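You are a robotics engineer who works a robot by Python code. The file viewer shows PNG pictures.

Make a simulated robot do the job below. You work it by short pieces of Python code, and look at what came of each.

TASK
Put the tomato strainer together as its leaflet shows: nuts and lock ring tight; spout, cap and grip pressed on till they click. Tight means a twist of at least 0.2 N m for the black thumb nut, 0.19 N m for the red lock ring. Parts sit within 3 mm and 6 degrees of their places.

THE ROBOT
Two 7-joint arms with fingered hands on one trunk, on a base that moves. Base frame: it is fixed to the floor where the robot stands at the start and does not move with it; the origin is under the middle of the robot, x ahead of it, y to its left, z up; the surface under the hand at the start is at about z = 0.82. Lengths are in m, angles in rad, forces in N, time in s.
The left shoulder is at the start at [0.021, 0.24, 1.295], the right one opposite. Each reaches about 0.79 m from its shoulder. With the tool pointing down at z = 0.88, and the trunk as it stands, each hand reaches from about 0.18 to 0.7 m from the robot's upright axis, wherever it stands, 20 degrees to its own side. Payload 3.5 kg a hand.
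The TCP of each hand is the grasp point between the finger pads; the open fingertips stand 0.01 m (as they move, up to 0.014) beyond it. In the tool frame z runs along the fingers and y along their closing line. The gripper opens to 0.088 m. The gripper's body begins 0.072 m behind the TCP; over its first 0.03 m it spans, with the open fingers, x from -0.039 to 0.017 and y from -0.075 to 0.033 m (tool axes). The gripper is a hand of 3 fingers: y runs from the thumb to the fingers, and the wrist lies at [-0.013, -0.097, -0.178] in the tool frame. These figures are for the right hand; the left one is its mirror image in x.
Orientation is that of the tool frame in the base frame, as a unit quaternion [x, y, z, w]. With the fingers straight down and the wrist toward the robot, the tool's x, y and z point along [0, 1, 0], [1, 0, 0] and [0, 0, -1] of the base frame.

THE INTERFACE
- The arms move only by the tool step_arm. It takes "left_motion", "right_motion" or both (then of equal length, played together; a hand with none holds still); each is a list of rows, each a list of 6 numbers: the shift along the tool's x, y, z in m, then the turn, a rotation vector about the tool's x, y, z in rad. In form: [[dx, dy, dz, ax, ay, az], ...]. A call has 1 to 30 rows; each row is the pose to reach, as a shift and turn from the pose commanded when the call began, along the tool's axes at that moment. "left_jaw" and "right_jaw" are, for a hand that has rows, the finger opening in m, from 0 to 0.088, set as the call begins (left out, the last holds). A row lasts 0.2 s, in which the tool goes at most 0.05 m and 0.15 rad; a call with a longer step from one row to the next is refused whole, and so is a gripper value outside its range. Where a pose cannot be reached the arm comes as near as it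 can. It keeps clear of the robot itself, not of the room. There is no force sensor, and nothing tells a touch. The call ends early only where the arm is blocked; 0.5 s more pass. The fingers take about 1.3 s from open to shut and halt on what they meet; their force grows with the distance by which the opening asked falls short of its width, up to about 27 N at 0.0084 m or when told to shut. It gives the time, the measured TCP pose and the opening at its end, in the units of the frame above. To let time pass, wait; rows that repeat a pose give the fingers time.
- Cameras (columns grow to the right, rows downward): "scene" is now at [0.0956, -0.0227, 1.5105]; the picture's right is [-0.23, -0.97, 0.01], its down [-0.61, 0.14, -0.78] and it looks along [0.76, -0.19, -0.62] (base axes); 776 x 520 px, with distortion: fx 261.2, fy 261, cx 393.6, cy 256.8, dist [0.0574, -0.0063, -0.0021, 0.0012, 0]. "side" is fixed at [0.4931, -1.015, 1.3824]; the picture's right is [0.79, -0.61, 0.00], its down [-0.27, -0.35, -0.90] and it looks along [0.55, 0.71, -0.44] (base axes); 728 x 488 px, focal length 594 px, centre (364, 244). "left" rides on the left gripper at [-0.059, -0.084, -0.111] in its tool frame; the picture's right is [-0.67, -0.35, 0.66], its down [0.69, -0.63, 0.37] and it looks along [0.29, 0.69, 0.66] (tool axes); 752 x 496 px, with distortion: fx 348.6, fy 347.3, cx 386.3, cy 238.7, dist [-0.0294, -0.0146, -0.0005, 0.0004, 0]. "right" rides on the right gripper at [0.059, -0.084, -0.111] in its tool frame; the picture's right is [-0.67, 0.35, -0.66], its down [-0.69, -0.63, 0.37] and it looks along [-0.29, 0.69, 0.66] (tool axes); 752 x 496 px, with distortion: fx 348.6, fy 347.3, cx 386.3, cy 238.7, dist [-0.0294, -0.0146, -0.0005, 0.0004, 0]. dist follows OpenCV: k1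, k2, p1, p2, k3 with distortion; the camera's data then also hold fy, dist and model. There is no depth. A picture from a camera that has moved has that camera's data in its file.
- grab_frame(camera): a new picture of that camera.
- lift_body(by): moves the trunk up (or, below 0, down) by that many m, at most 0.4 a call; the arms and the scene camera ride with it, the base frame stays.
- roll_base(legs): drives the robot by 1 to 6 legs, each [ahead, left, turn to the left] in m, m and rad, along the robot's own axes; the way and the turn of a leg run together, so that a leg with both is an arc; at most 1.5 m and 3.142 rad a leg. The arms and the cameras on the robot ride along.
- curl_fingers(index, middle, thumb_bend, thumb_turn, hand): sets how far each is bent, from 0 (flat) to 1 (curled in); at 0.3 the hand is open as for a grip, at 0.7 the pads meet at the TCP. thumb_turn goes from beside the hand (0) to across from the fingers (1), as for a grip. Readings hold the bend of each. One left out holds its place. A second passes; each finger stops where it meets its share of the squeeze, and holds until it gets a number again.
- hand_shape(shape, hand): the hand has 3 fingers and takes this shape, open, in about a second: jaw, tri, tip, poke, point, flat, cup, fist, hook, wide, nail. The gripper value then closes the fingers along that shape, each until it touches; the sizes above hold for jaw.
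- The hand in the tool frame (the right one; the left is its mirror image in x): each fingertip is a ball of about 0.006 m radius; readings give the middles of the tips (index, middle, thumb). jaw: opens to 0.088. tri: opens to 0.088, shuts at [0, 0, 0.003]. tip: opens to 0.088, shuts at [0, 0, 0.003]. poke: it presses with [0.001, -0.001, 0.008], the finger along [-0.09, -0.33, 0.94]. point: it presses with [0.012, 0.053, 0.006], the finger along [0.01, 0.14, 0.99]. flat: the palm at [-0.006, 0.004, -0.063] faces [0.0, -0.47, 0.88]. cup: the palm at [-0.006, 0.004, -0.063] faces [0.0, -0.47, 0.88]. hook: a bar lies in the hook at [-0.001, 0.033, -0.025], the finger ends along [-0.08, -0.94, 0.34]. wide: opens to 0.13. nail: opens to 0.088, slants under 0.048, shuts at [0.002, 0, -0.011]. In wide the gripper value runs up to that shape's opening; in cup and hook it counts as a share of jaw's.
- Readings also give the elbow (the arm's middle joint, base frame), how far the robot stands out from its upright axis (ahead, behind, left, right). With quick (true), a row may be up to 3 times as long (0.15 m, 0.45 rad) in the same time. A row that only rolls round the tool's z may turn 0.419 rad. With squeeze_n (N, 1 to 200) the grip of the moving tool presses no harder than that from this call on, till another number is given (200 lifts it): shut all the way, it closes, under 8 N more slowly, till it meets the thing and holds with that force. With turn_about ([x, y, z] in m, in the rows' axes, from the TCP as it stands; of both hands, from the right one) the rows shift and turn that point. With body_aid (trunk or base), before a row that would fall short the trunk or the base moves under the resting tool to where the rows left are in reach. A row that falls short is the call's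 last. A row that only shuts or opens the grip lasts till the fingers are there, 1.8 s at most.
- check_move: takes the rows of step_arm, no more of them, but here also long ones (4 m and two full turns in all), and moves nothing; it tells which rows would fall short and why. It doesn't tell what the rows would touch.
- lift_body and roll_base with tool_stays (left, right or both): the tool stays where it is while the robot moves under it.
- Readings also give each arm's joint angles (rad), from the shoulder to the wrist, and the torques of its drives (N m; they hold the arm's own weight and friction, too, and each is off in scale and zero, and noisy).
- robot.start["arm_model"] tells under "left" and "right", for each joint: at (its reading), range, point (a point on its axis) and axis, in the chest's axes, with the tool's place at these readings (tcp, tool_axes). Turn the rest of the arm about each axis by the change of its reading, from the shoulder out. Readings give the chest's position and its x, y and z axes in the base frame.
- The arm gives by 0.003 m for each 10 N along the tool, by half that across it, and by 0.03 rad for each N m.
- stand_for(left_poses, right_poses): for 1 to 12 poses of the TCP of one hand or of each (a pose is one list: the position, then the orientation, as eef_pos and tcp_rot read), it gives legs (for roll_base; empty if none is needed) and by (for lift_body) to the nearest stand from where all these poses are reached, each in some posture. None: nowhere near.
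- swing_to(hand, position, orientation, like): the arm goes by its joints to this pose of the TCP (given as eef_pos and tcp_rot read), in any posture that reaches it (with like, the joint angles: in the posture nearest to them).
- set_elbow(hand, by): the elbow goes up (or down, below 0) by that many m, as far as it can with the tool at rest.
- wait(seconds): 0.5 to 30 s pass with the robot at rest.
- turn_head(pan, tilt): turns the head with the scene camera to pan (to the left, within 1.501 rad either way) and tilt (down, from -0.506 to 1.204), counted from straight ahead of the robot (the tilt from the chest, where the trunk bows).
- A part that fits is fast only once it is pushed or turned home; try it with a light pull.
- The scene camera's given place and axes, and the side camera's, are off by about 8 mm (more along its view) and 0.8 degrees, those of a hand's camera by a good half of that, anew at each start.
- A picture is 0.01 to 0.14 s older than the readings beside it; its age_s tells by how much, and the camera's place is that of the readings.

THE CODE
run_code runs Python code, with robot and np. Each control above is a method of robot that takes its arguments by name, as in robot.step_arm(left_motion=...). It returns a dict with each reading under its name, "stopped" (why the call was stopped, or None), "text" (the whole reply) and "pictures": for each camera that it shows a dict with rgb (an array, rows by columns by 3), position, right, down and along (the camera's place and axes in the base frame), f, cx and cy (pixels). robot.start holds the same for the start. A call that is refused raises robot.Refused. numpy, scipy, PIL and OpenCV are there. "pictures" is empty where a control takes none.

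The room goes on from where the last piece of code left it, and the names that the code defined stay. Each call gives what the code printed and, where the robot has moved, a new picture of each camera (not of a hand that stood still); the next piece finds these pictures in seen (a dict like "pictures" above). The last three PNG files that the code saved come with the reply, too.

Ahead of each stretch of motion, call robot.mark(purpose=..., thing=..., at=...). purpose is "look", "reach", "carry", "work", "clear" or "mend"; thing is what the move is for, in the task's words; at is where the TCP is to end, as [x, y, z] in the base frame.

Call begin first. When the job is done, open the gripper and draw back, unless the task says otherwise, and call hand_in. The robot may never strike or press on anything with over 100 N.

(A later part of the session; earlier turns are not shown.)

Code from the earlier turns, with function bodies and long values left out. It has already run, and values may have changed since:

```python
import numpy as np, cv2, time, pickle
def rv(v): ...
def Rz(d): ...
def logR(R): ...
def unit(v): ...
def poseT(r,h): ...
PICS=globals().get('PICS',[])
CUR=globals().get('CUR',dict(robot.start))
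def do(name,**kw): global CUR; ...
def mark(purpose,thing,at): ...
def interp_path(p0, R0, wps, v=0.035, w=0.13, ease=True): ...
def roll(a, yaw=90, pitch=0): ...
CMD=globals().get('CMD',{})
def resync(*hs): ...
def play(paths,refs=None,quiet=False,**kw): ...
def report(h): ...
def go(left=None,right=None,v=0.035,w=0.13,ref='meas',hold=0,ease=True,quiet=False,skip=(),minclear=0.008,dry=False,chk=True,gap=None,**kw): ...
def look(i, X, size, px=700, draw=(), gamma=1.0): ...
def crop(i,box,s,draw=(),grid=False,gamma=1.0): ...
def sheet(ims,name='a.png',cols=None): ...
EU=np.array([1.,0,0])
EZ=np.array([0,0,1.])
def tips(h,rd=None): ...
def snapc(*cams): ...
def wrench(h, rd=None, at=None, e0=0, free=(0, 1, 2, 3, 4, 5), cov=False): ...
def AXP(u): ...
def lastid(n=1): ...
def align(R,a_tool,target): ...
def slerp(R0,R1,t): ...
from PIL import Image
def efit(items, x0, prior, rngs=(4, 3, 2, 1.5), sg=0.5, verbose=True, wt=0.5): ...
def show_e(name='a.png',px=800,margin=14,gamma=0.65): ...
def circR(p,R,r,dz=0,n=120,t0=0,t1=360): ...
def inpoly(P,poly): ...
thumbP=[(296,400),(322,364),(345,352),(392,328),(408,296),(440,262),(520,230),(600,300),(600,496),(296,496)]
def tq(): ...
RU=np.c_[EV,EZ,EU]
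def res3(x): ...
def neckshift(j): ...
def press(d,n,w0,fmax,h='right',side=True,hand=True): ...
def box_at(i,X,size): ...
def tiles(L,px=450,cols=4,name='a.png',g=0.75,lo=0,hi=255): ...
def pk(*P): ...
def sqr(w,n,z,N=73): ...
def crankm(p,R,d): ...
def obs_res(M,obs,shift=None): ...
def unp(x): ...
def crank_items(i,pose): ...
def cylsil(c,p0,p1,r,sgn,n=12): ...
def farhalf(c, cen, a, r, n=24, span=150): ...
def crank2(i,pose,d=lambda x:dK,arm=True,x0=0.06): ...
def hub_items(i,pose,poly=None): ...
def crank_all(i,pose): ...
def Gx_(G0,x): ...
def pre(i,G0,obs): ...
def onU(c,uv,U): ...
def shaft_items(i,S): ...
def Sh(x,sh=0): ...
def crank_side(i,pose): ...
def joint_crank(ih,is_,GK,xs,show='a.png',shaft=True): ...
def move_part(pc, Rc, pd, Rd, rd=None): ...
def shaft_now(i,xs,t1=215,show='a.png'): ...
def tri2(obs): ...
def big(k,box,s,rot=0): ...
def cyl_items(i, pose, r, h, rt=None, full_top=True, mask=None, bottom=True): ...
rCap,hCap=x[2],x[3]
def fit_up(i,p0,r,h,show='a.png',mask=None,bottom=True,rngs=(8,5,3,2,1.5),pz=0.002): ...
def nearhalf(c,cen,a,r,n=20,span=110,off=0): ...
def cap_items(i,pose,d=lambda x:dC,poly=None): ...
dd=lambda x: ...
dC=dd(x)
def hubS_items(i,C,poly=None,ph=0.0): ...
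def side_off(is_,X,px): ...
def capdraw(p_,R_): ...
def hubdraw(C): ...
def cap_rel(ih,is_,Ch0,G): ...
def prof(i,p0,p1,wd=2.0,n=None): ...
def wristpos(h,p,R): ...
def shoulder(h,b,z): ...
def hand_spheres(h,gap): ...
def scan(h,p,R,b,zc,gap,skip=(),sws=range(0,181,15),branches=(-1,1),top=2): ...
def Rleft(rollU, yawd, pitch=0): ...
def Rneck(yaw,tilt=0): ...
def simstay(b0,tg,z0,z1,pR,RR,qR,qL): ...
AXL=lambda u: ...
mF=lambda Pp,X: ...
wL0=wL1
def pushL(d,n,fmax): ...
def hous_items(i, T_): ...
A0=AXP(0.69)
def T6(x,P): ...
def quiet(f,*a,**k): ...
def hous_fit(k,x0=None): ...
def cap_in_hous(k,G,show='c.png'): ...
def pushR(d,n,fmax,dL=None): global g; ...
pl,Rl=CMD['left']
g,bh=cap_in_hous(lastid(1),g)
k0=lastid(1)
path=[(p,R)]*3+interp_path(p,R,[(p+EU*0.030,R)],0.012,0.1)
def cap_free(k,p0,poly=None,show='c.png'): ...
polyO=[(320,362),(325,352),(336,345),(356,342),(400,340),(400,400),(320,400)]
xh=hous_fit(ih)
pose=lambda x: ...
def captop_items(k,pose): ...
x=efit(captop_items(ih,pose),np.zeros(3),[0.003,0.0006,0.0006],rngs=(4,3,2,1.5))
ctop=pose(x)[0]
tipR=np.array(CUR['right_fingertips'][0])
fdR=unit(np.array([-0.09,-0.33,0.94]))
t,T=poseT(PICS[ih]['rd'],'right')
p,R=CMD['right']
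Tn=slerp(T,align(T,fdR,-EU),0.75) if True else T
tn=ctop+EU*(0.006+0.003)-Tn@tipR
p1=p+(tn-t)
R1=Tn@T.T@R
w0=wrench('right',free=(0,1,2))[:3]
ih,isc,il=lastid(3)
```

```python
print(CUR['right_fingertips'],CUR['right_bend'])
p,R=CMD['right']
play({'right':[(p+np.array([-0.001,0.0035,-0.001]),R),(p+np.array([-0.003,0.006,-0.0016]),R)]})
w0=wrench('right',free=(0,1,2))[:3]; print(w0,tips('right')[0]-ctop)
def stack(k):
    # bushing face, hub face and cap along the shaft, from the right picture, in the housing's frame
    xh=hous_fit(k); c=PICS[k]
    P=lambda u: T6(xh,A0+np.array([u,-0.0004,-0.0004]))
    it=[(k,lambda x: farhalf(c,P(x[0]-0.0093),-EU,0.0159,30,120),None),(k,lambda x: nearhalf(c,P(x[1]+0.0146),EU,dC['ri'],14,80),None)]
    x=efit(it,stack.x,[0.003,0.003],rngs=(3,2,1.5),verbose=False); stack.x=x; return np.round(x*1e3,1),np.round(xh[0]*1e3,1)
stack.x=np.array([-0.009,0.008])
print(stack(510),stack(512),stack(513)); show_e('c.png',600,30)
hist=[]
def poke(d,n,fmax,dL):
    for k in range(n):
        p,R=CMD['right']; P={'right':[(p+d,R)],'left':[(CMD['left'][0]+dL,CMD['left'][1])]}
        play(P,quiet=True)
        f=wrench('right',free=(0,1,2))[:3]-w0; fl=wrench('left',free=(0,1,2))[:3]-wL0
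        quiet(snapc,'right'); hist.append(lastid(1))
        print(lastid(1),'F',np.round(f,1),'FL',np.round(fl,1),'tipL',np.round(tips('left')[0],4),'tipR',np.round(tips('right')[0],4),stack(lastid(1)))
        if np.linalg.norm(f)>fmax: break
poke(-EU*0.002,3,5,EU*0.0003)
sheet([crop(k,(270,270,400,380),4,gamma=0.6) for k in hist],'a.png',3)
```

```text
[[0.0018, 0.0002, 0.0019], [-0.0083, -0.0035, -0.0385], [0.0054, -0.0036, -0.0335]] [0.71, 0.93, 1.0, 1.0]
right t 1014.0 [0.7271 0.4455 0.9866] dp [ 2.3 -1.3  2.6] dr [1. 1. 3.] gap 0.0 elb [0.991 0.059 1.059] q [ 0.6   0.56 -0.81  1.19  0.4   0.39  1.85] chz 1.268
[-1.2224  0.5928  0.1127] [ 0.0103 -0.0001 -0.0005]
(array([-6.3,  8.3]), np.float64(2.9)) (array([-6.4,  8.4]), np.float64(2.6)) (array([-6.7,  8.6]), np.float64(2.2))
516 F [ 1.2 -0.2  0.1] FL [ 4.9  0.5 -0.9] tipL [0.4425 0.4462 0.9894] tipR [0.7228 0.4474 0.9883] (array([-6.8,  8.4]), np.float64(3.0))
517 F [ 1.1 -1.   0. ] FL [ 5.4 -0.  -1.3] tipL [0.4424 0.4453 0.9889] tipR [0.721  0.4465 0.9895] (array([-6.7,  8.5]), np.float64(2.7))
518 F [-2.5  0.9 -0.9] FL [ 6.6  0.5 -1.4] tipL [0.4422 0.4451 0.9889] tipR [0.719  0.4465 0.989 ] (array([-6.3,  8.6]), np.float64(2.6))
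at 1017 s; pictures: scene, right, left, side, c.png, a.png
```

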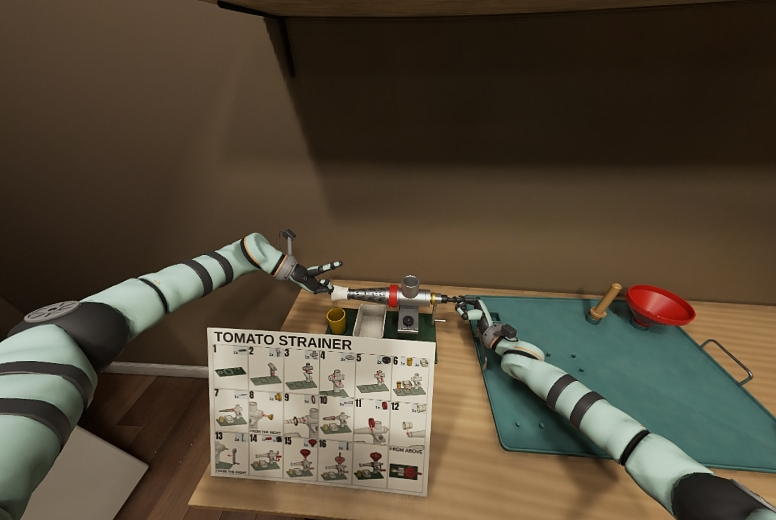

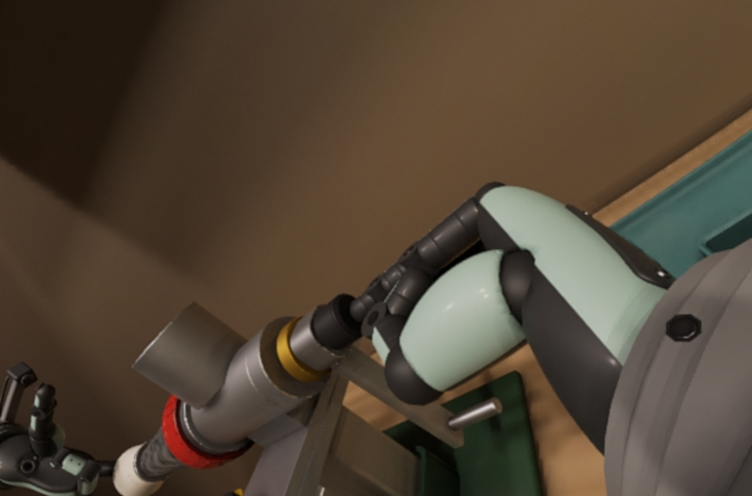

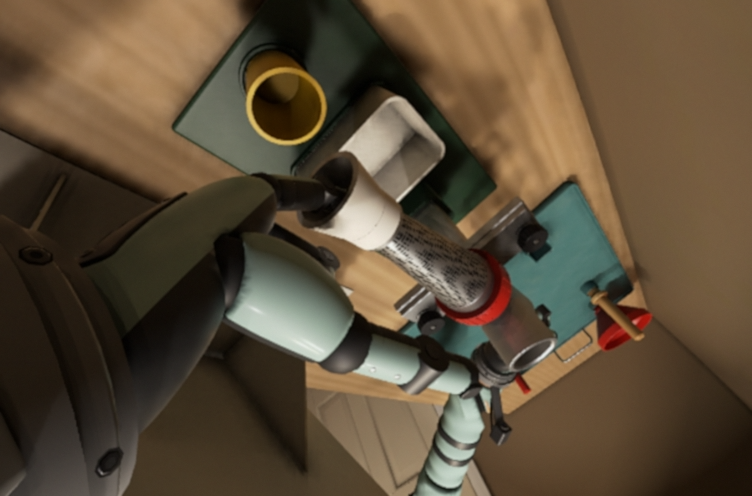

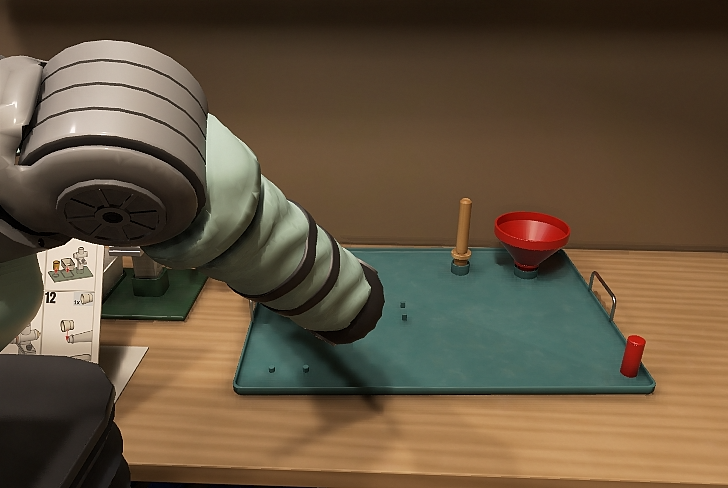

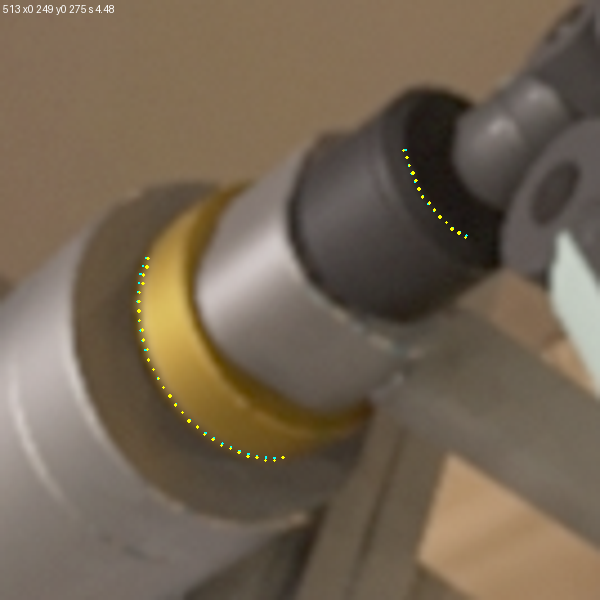

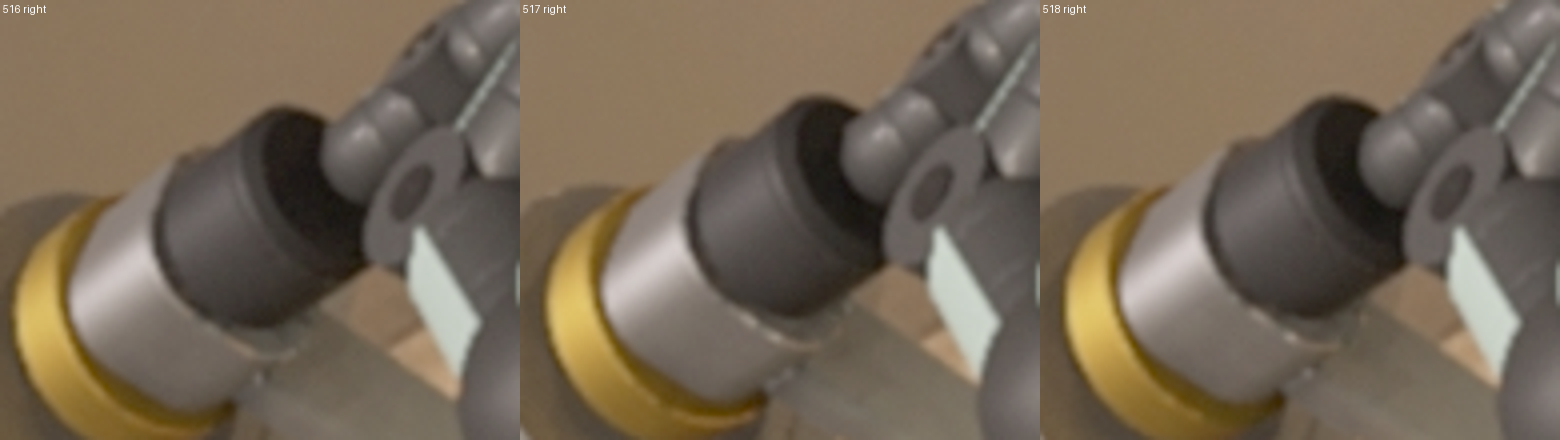

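```python
hist=[]
def poke(d,n,fmax,dL,stop=None):
    for k in range(n):
        p,R=CMD['right']; P={'right':[(p+d,R)],'left':[(CMD['left'][0]+dL,CMD['left'][1])]}
        play(P,quiet=True)
        f=wrench('right',free=(0,1,2))[:3]-w0; fl=wrench('left',free=(0,1,2))[:3]-wL0
        quiet(snapc,'right'); hist.append(lastid(1)); s=stack(lastid(1))
        print(lastid(1),'F',np.round(f,1),'FL',np.round(fl,1),'tipL',np.round(tips('left')[0],4),'tipR',np.round(tips('right')[0],4),s)
        if np.linalg.norm(f)>fmax or np.linalg.norm(fl)>fmax+4 or (stop and s[0][1]<stop): break
poke(-EU*0.002,8,19,EU*0.0011,stop=6.5)
sheet([crop(k,(260,270,400,390),2.8,gamma=0.6) for k in hist],'a.png',4)
```

```text
519 F [-6.2  1.4 -0.5] FL [ 9.   0.9 -1.6] tipL [0.4416 0.444  0.9871] tipR [0.7175 0.4464 0.9904] (array([-5.9,  9. ]), np.float64(1.0))
520 F [-8.9  2.  -2.5] FL [11.3  0.8 -2.6] tipL [0.4412 0.4438 0.9868] tipR [0.719  0.4462 0.9901] (array([-6.,  9.]), np.float64(2.4))
521 F [-10.1   2.   -2.9] FL [13.8  1.6 -2.7] tipL [0.4394 0.4444 0.9876] tipR [0.7178 0.4475 0.9901] (array([-6.1,  9.1]), np.float64(-0.0))
522 F [-13.3   1.   -5.1] FL [17.2  1.2 -4.1] tipL [0.4395 0.4442 0.9861] tipR [0.7177 0.4476 0.9901] (array([-6.2,  9. ]), np.float64(0.5))
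523 F [-16.4   3.9  -4.8] FL [20.3  1.8 -5.1] tipL [0.4397 0.4459 0.9868] tipR [0.7157 0.4484 0.9893] (array([-6.3,  8.8]), np.float64(-1.0))
524 F [-18.4   3.6  -5.7] FL [22.   1.2 -5.6] tipL [0.4408 0.4457 0.9852] tipR [0.716  0.4485 0.9908] (array([-6.3,  8.8]), np.float64(-0.1))
at 1021 s; pictures: scene, left, side, a.png
```

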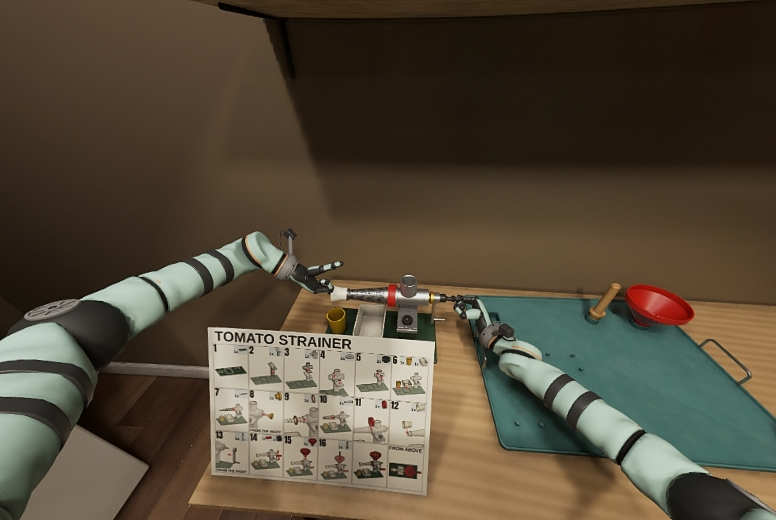

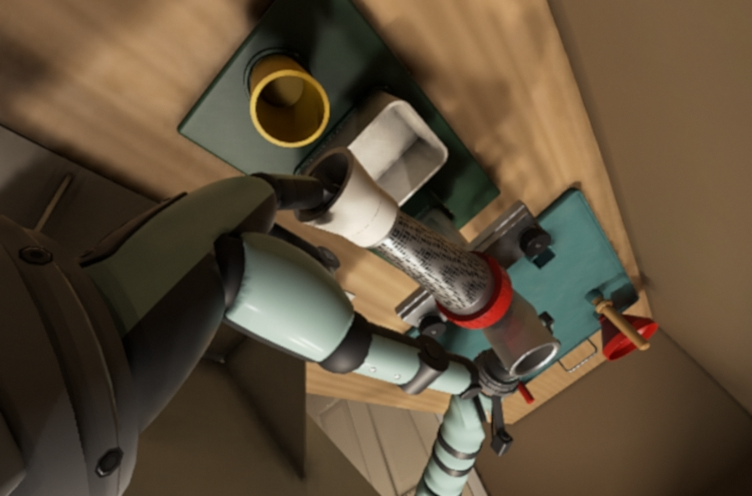

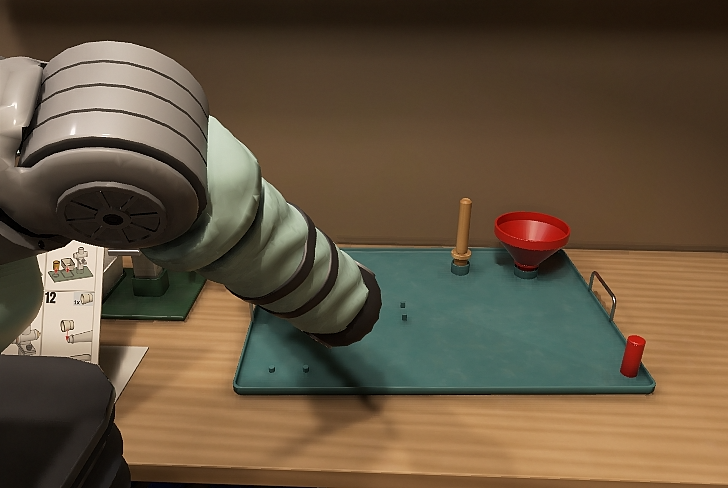

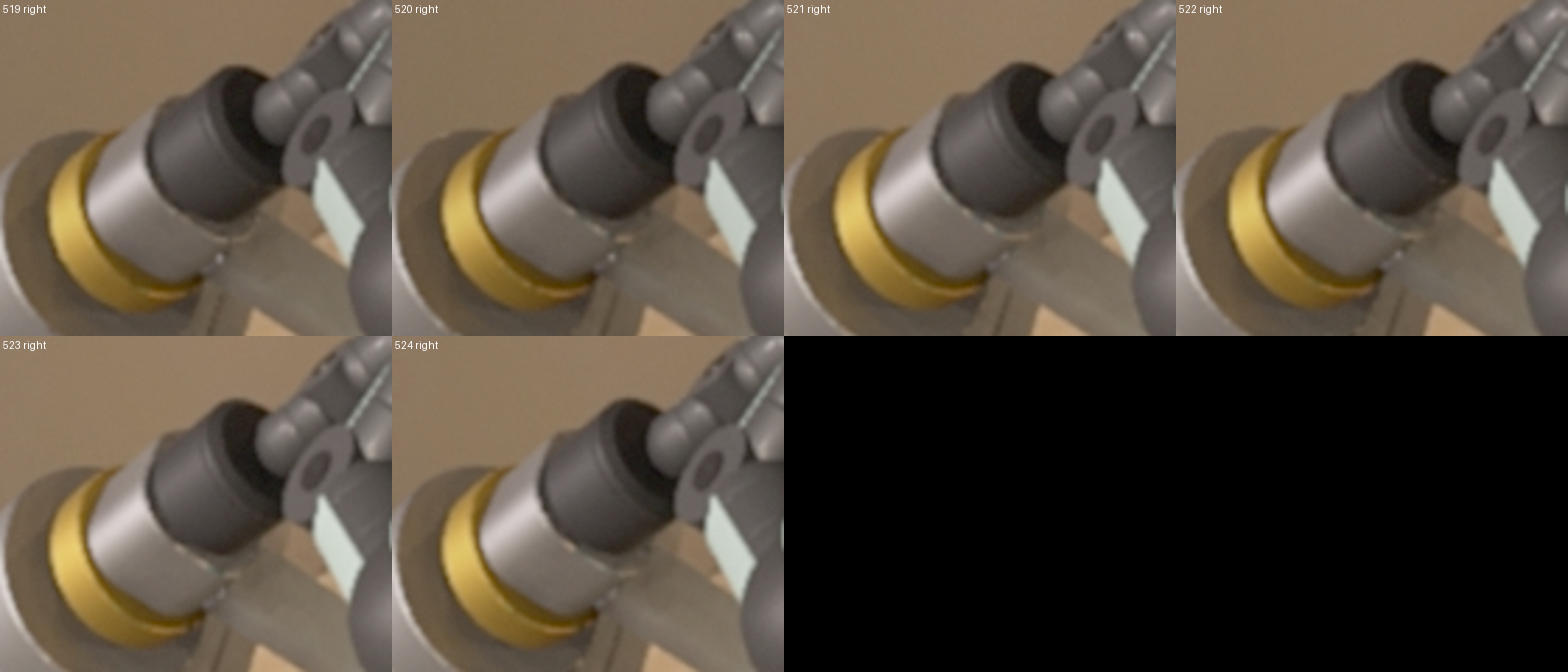

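```python
def spig(k,x0):
    c=PICS[k]; P=lambda x,u: x[:3]+EU*u
    it=[(k,lambda x: circR(P(x,0),RU,0.0085,0,50),None),(k,lambda x: nearhalf(c,P(x,x[3]),EU,x[4],30,150),None)]
    for s in(1,-1): it.append((k,lambda x,s=s: cylsil(c,P(x,0.002),P(x,0.009),x[5],s,8),None))
    return it
ims=[]
for k in(330,328,314):
    x=efit(spig(k,None),[0.4409,0.4468,0.9887,0.013,0.016,0.012],[0.002]*3+[0.003,0.002,0.001],rngs=(4,3,2,1.5)); show_e('c.png',500,14); ims.append(Image.open('c.png').copy())
sheet(ims,'a.png',3)
t,T=poseT(PICS[376]['rd'],'right')
tiles([(376,t,0.07),(375,t,0.07),(377,poseT(PICS[377]['rd'],'right')[0],0.07),(404,AXP(0.44),0.07),(487,AXP(0.44),0.07),(490,AXP(0.44),0.07),(492,AXP(0.44),0.07),(518,AXP(0.45),0.07)],px=400,cols=4,name='b.png',g=0.7)
```

```text
efit [0.4402 0.4467 0.988  0.0137 0.0164 0.0124] sd [0.2  0.35 0.68 0.19 0.24 0.12] n 87 med 0.25
efit [0.4405 0.4467 0.9898 0.0133 0.0169 0.0123] sd [0.3  0.29 0.61 0.25 0.26 0.12] n 87 med 0.21
efit [0.441  0.4467 0.9884 0.0136 0.0166 0.0122] sd [0.47 0.67 0.85 0.3  0.33 0.17] n 82 med 0.23
at 1021 s; pictures: c.png, a.png, b.png
```

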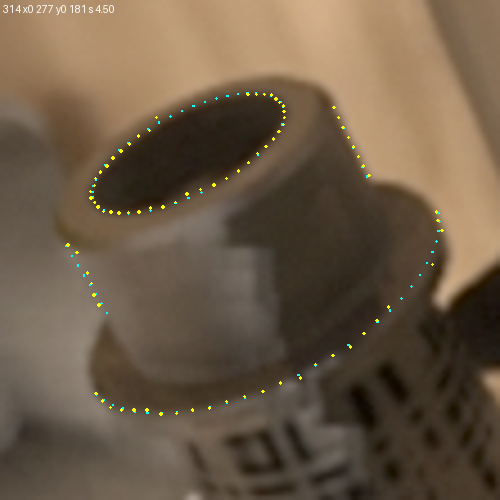

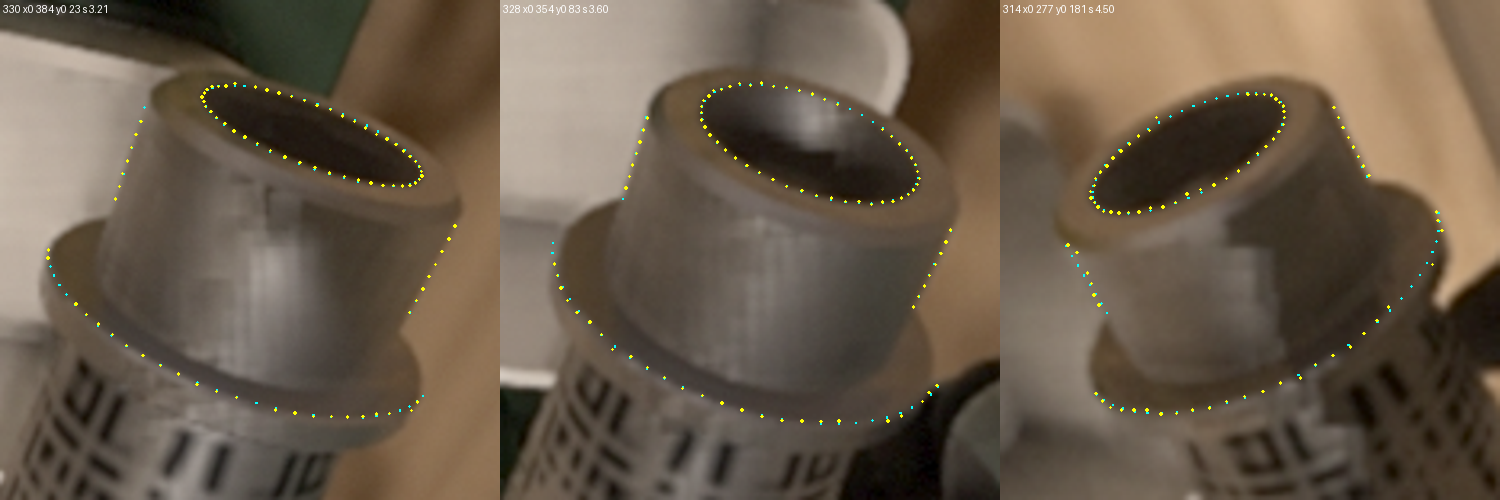

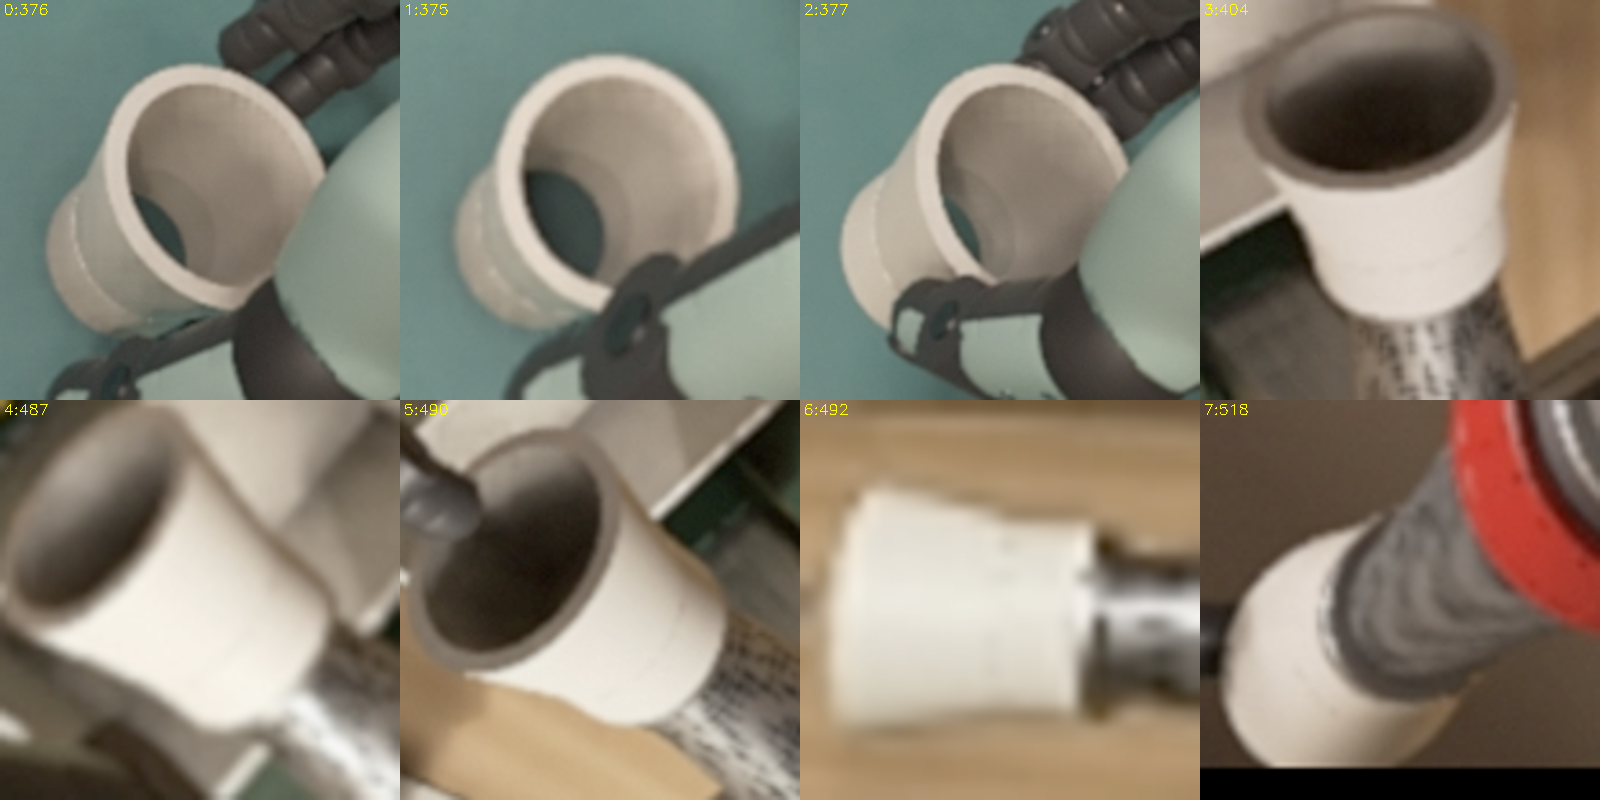

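```python
def spout_items(k,mask=None):
    c=PICS[k]; P=lambda x,u: x[:3]+EU*u
    it=[(k,lambda x: circR(P(x,0),RU,0.0183,0,70),mask),(k,lambda x: circR(P(x,0),RU,0.0219,0,70),mask),(k,lambda x: nearhalf(c,P(x,x[3]),EU,x[4],30,150),mask)]
    for s in(1,-1): it.append((k,lambda x,s=s: cylsil(c,P(x,0.028),P(x,0.036),x[4],s,8),mask))
    return it
ims=[]
for k,x0,m in((490,[0.4158,0.4435,0.989],mF),(487,[0.4151,0.4444,0.989],None),(404,[0.4145,0.446,0.9895],None),(403,[0.416,0.4455,0.989],lambda Pp,X:~inpoly(Pp,thumbP))):
    x=efit(spout_items(k,m),x0+[0.039,0.0168],[0.002]*3+[0.003,0.001],rngs=(3,2,1.5,1.5)); show_e('c.png',400,14); ims.append(Image.open('c.png').copy()); print(k,'rear at',x[0]+x[3])
sheet(ims,'a.png',4)
sheet([big(9,(385,110,475,200),8,-50),big(10,(55,0,145,60),8,0),big(9,(405,185,495,275),8,-50),big(7,(290,280,390,380),7,30)],'b.png',2)
```

```text
efit [0.4162 0.4434 0.9886 0.04   0.0173] sd [0.52 0.18 0.51 0.44 0.18] n 158 med 0.19
490 rear at 0.4561126415786567
efit [0.4149 0.4445 0.9886 0.0399 0.0172] sd [0.85 0.21 1.55 0.55 0.27] n 132 med 0.37
487 rear at 0.4548471151750663
efit [0.4159 0.4471 0.9867 0.0404 0.0174] sd [0.65 0.26 0.59 0.56 0.26] n 171 med 0.17
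404 rear at 0.4562107579382587
efit [0.4141 0.4459 0.9898 0.0404 0.017 ] sd [0.64 0.51 0.32 0.73 0.27] n 96 med 0.24
403 rear at 0.45456824549927227
at 1021 s; pictures: c.png, a.png, b.png
```

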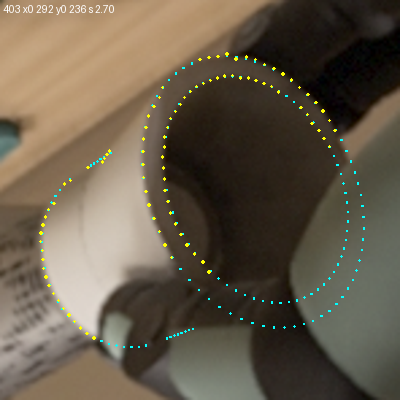

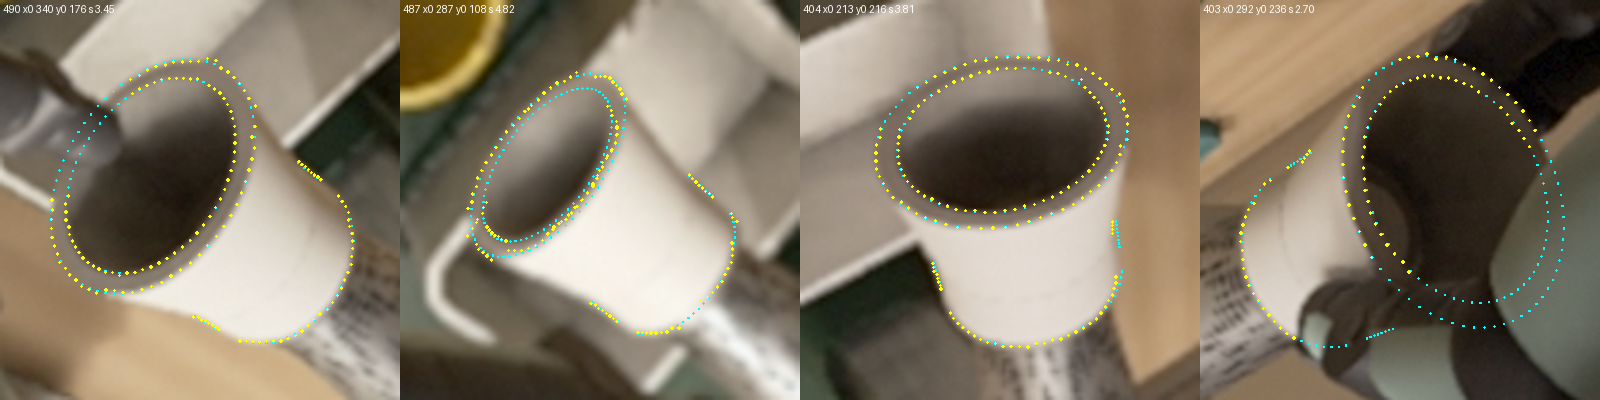

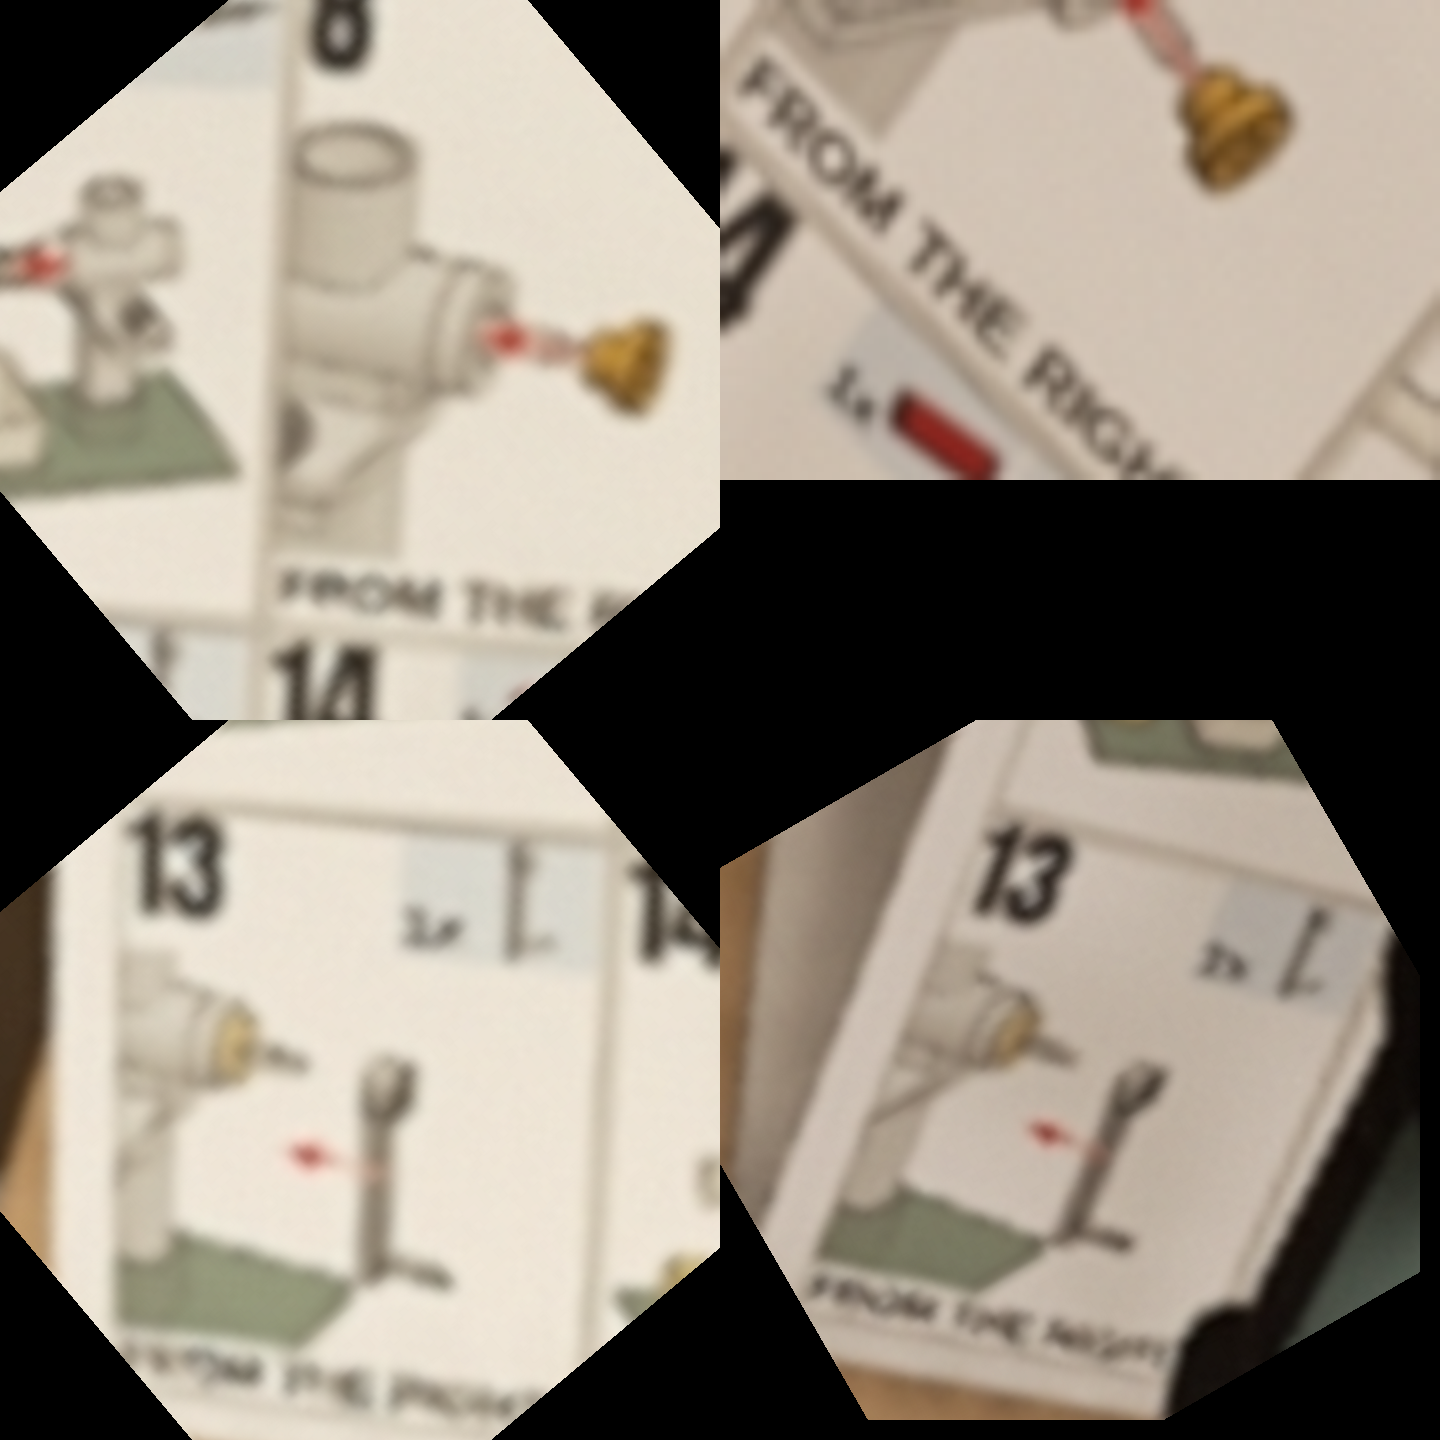

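```python
p,R=CMD['right']; pl,Rl=CMD['left']
fr=np.array([0.25,0.5,0.75,1.0])
PR=[(p+EU*0.0145*f,R) for f in fr]+[(p+EU*0.021,R),(p+EU*0.028,R)]
PL=[(pl-EU*0.0085*f,Rl) for f in fr]+[(pl-EU*0.0085,Rl)]*2
mark('work','cap',AXP(0.735))
play({'right':PR,'left':PL})
print(wrench('left',free=(0,1,2))[:3]-wL0)
do('hand_shape',shape='jaw',hand='right')
snapc('right'); ih=lastid(1); print(stack(ih))
xh=hous_fit(ih); ctop=T6(xh,A0+np.array([0.0231,-0.0005,-0.0002])); print(ctop,poseT(CUR,'right')[0],CUR['right_fingertips'])
sheet([crop(ih,(230,230,450,420),4,draw=[circR(ctop,RU,0.0105)],gamma=0.6)],'a.png',1)
```

```text
right t 1022.9 [0.7358 0.445  0.9849] dp [ 1.  -1.8  0.9] dr [0. 1. 4.] gap 0.0 elb [0.995 0.059 1.065] q [ 0.61  0.58 -0.83  1.18  0.4   0.42  1.86] chz 1.269
left t 1022.9 [0.4425 0.4337 1.0427] dp [-1.1 -0.3 -0.1] dr [ 4.  4. -2.] gap 0.0851 elb [0.212 0.132 1.206] q [ 1.08  0.92 -1.13  1.   -1.1   1.36 -1.94] chz 1.269
[ 3.7314  0.6093 -0.6166]
pics [('right', 525)]
(array([-6.3,  8.8]), np.float64(2.4))
[0.7155 0.4454 0.9895] [0.7364 0.446  0.9854] [[0.0046, 0.0471, 0.0031], [-0.0096, 0.0446, 0.0044], [0.0005, -0.047, 0.0034]]
at 1024 s; pictures: scene, right, left, side, a.png
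```

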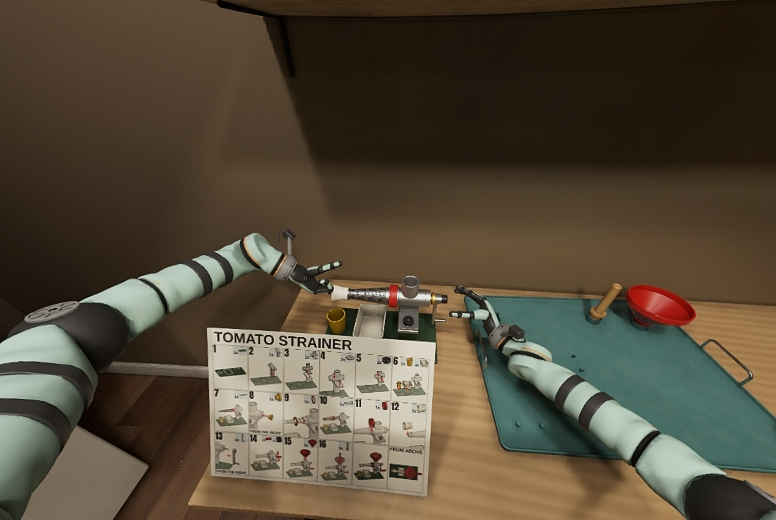

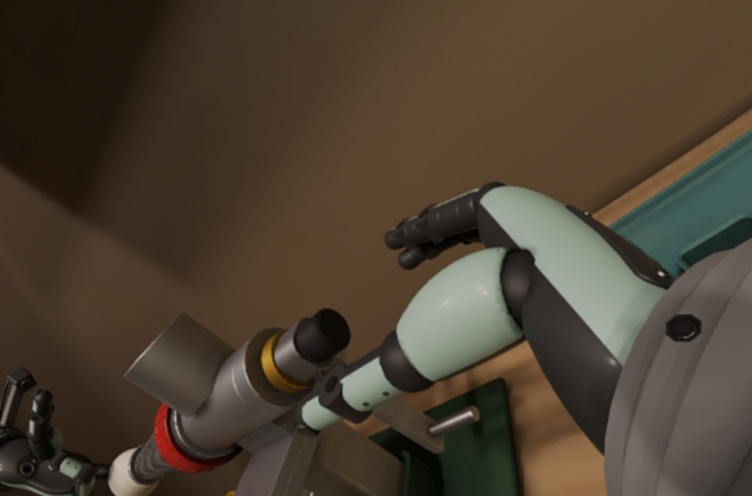

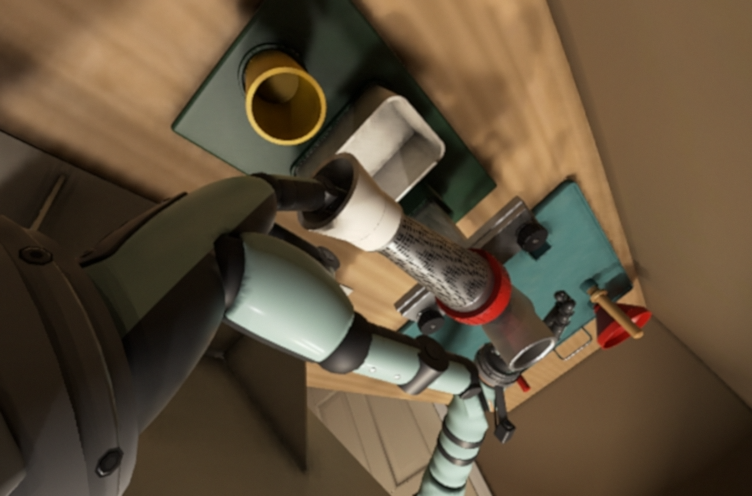

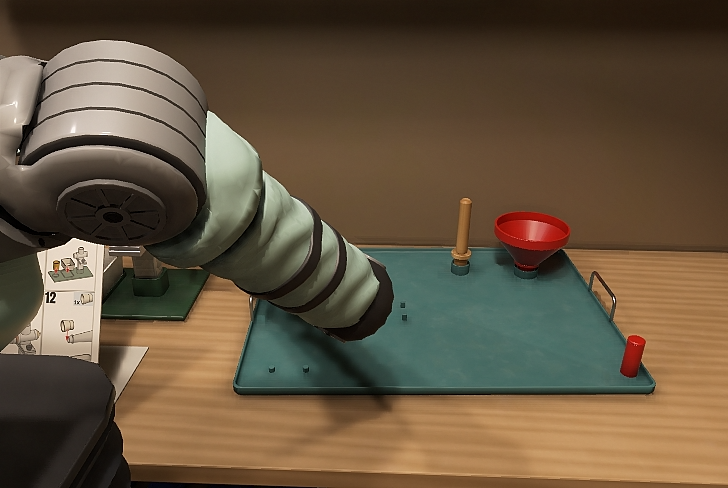

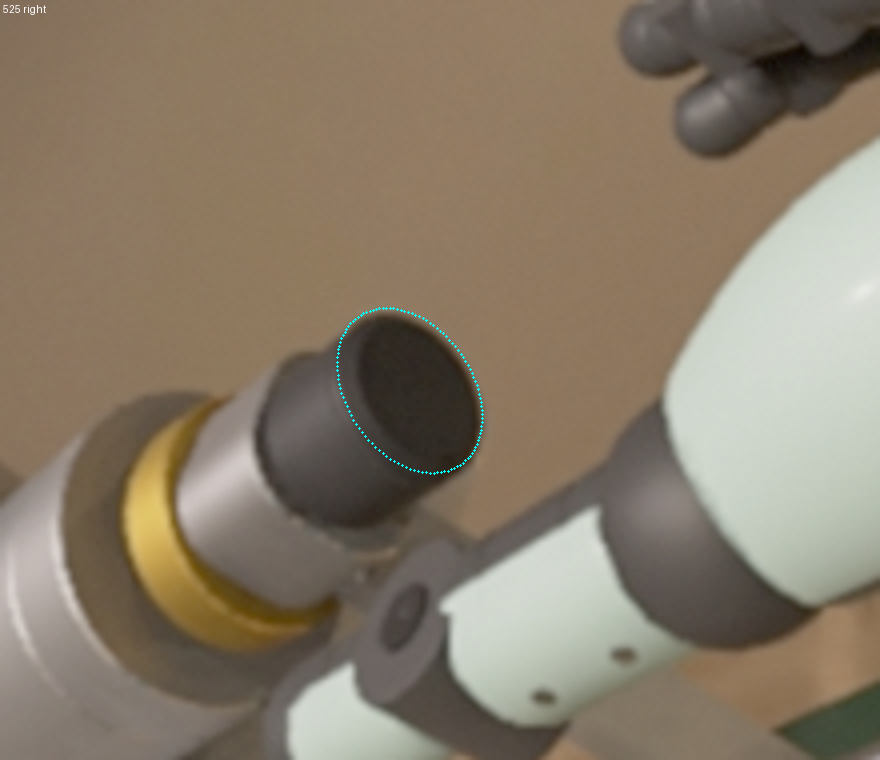

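```python
t,T=poseT(PICS[ih]['rd'],'right'); p,R=CMD['right']
Tn=Rz(-4)@roll(-90,90); tn=ctop-Tn@np.array([-0.001,-0.001,-0.003])
p1=p+(tn-t); R1=Tn@T.T@R
mark('reach','cap',tn)
go(right=[(p1+EU*0.014,R1),(p1,R1)],v=0.008,w=0.07,ref='cmd',gap=0.04,skip=('shaft','hub','karm'),right_jaw=0.04)
quiet(snapc,'right'); ih=lastid(1); xh=hous_fit(ih); ctop=T6(xh,A0+np.array([0.0231,-0.0005,-0.0002])); t,T=poseT(PICS[ih]['rd'],'right'); e=T.T@(ctop-t); print('cap in tool',e*1e3)
sheet([crop(ih,(260,240,440,400),4,draw=[circR(ctop,RU,0.0105)],gamma=0.6)],'a.png',1)
```

```text
right n 6 err 0.0000 margin j7 0.97 | q [ 0.82  0.62 -1.11  1.03  0.28  0.6   2.03] elb [0.99  0.105 1.104] | hTube/thumb 32 hNeck/thumb 64 handleL/palm 65 postP/finger 66
right t 1025.3 [0.7125 0.4463 0.9925] dp [ 1.6 -1.   3.4] dr [ 6. -6.  2.] gap 0.04 elb [0.996 0.101 1.106] q [ 0.81  0.64 -1.1   1.07  0.29  0.58  2.03] chz 1.269
cap in tool [-1.2932 -0.9893 -2.3568]
at 1025 s; pictures: scene, right, side, a.png
```

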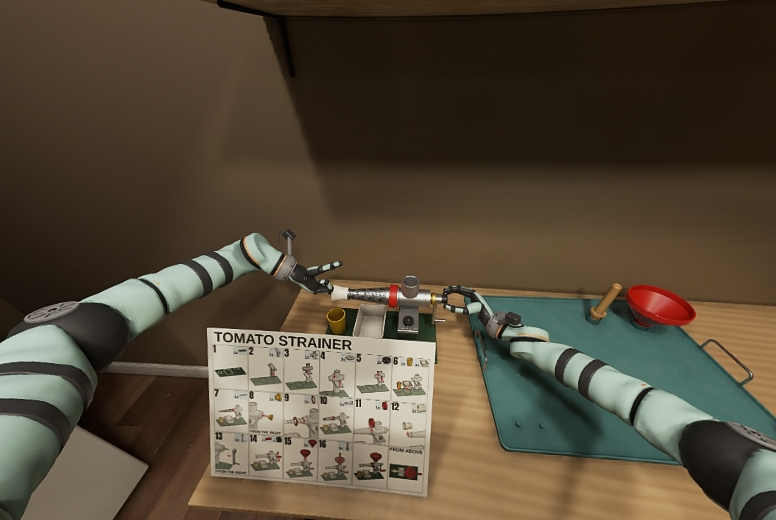

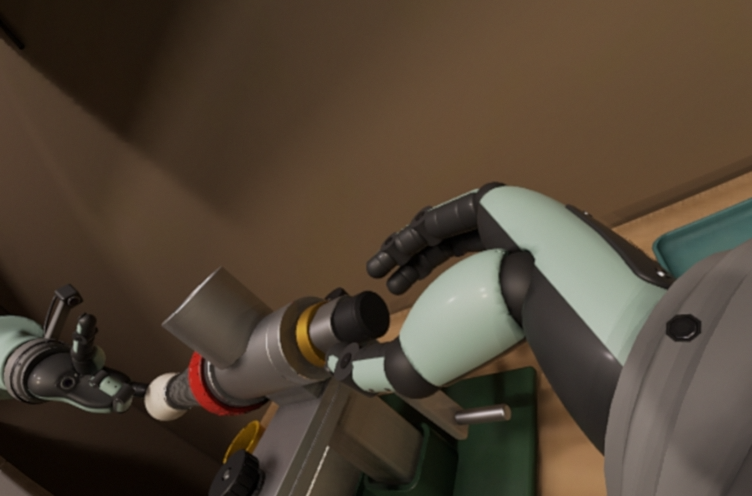

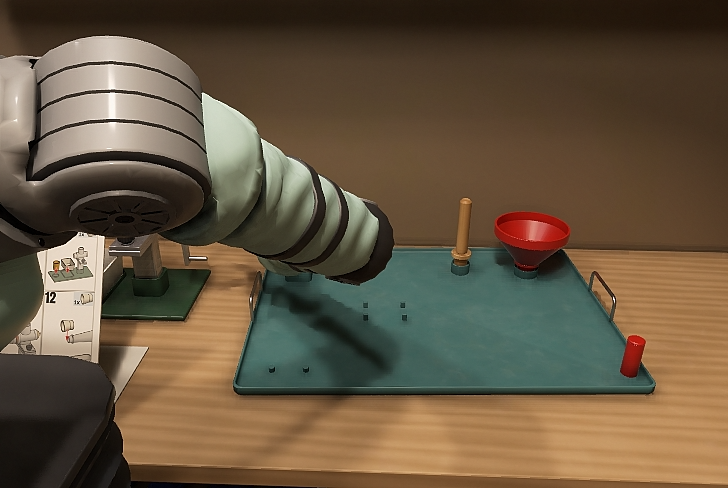

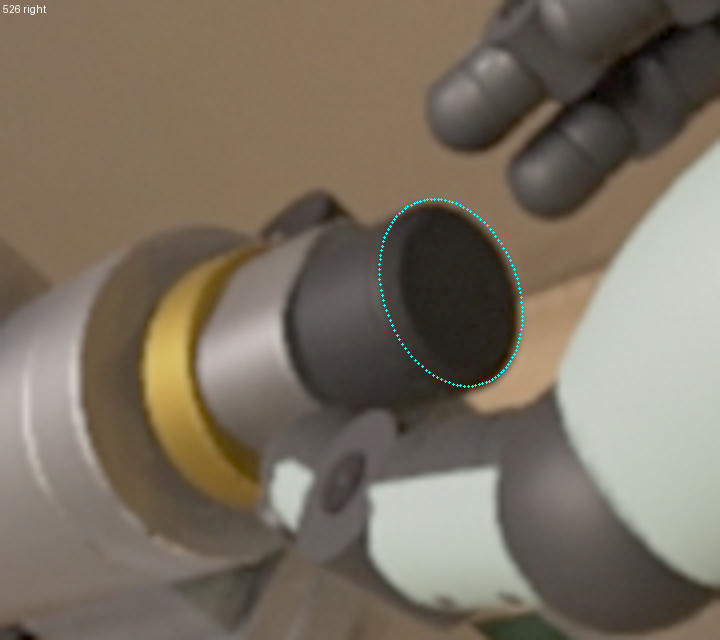

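```python
mark('work','cap',tn)
p,R=CMD['right']; w0=wrench('right',free=(0,1,2))[:3]
play({'right':[(p,R)]},right_jaw=0.0,squeeze_n=14)
print(wrench('right',free=(0,1,2))[:3]-w0)
hist=[]
poke(EU*0.002,5,5.5,np.zeros(3))
sheet([crop(k,(270,260,410,380),2.8,gamma=0.6) for k in hist],'a.png',4)
```

```text
right t 1026.8 [0.7121 0.4463 0.9927] dp [ 1.2 -1.   3.6] dr [ 6. -6.  2.] gap 0.013 elb [0.996 0.101 1.106] q [ 0.81  0.64 -1.1   1.07  0.29  0.58  2.03] chz 1.269
[ 1.4503 -1.0281 -0.7649]
527 F [ 4.  -0.9  0.7] FL [ 1.9  0.4 -0.6] tipL [0.4423 0.446  0.99  ] tipR [0.7089 0.4574 0.9961] (array([-6.3,  9.1]), np.float64(2.0))
528 F [ 4.9 -0.5 -0.1] FL [-0.8 -0.1  0.2] tipL [0.4426 0.4458 0.9901] tipR [0.7114 0.4587 0.9967] (array([-6.2,  9.1]), np.float64(4.7))
529 F [ 1.4 -1.2 -0.7] FL [ 1.6  0.  -0.5] tipL [0.4435 0.4443 0.9906] tipR [0.7151 0.4586 0.995 ] (array([-6.1,  8.9]), np.float64(3.1))
530 F [ 1.1 -0.6 -0.2] FL [ 1.7  0.3 -0.1] tipL [0.443  0.4444 0.9905] tipR [0.718  0.4581 0.9969] (array([-5.8, 10.1]), np.float64(3.5))
531 F [ 0.8 -1.7  0.4] FL [ 3.   0.9 -0.3] tipL [0.4429 0.4459 0.9896] tipR [0.7202 0.4587 0.9964] (array([-6. , 10.4]), np.float64(3.2))
at 1030 s; pictures: scene, right, left, side, a.png
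```

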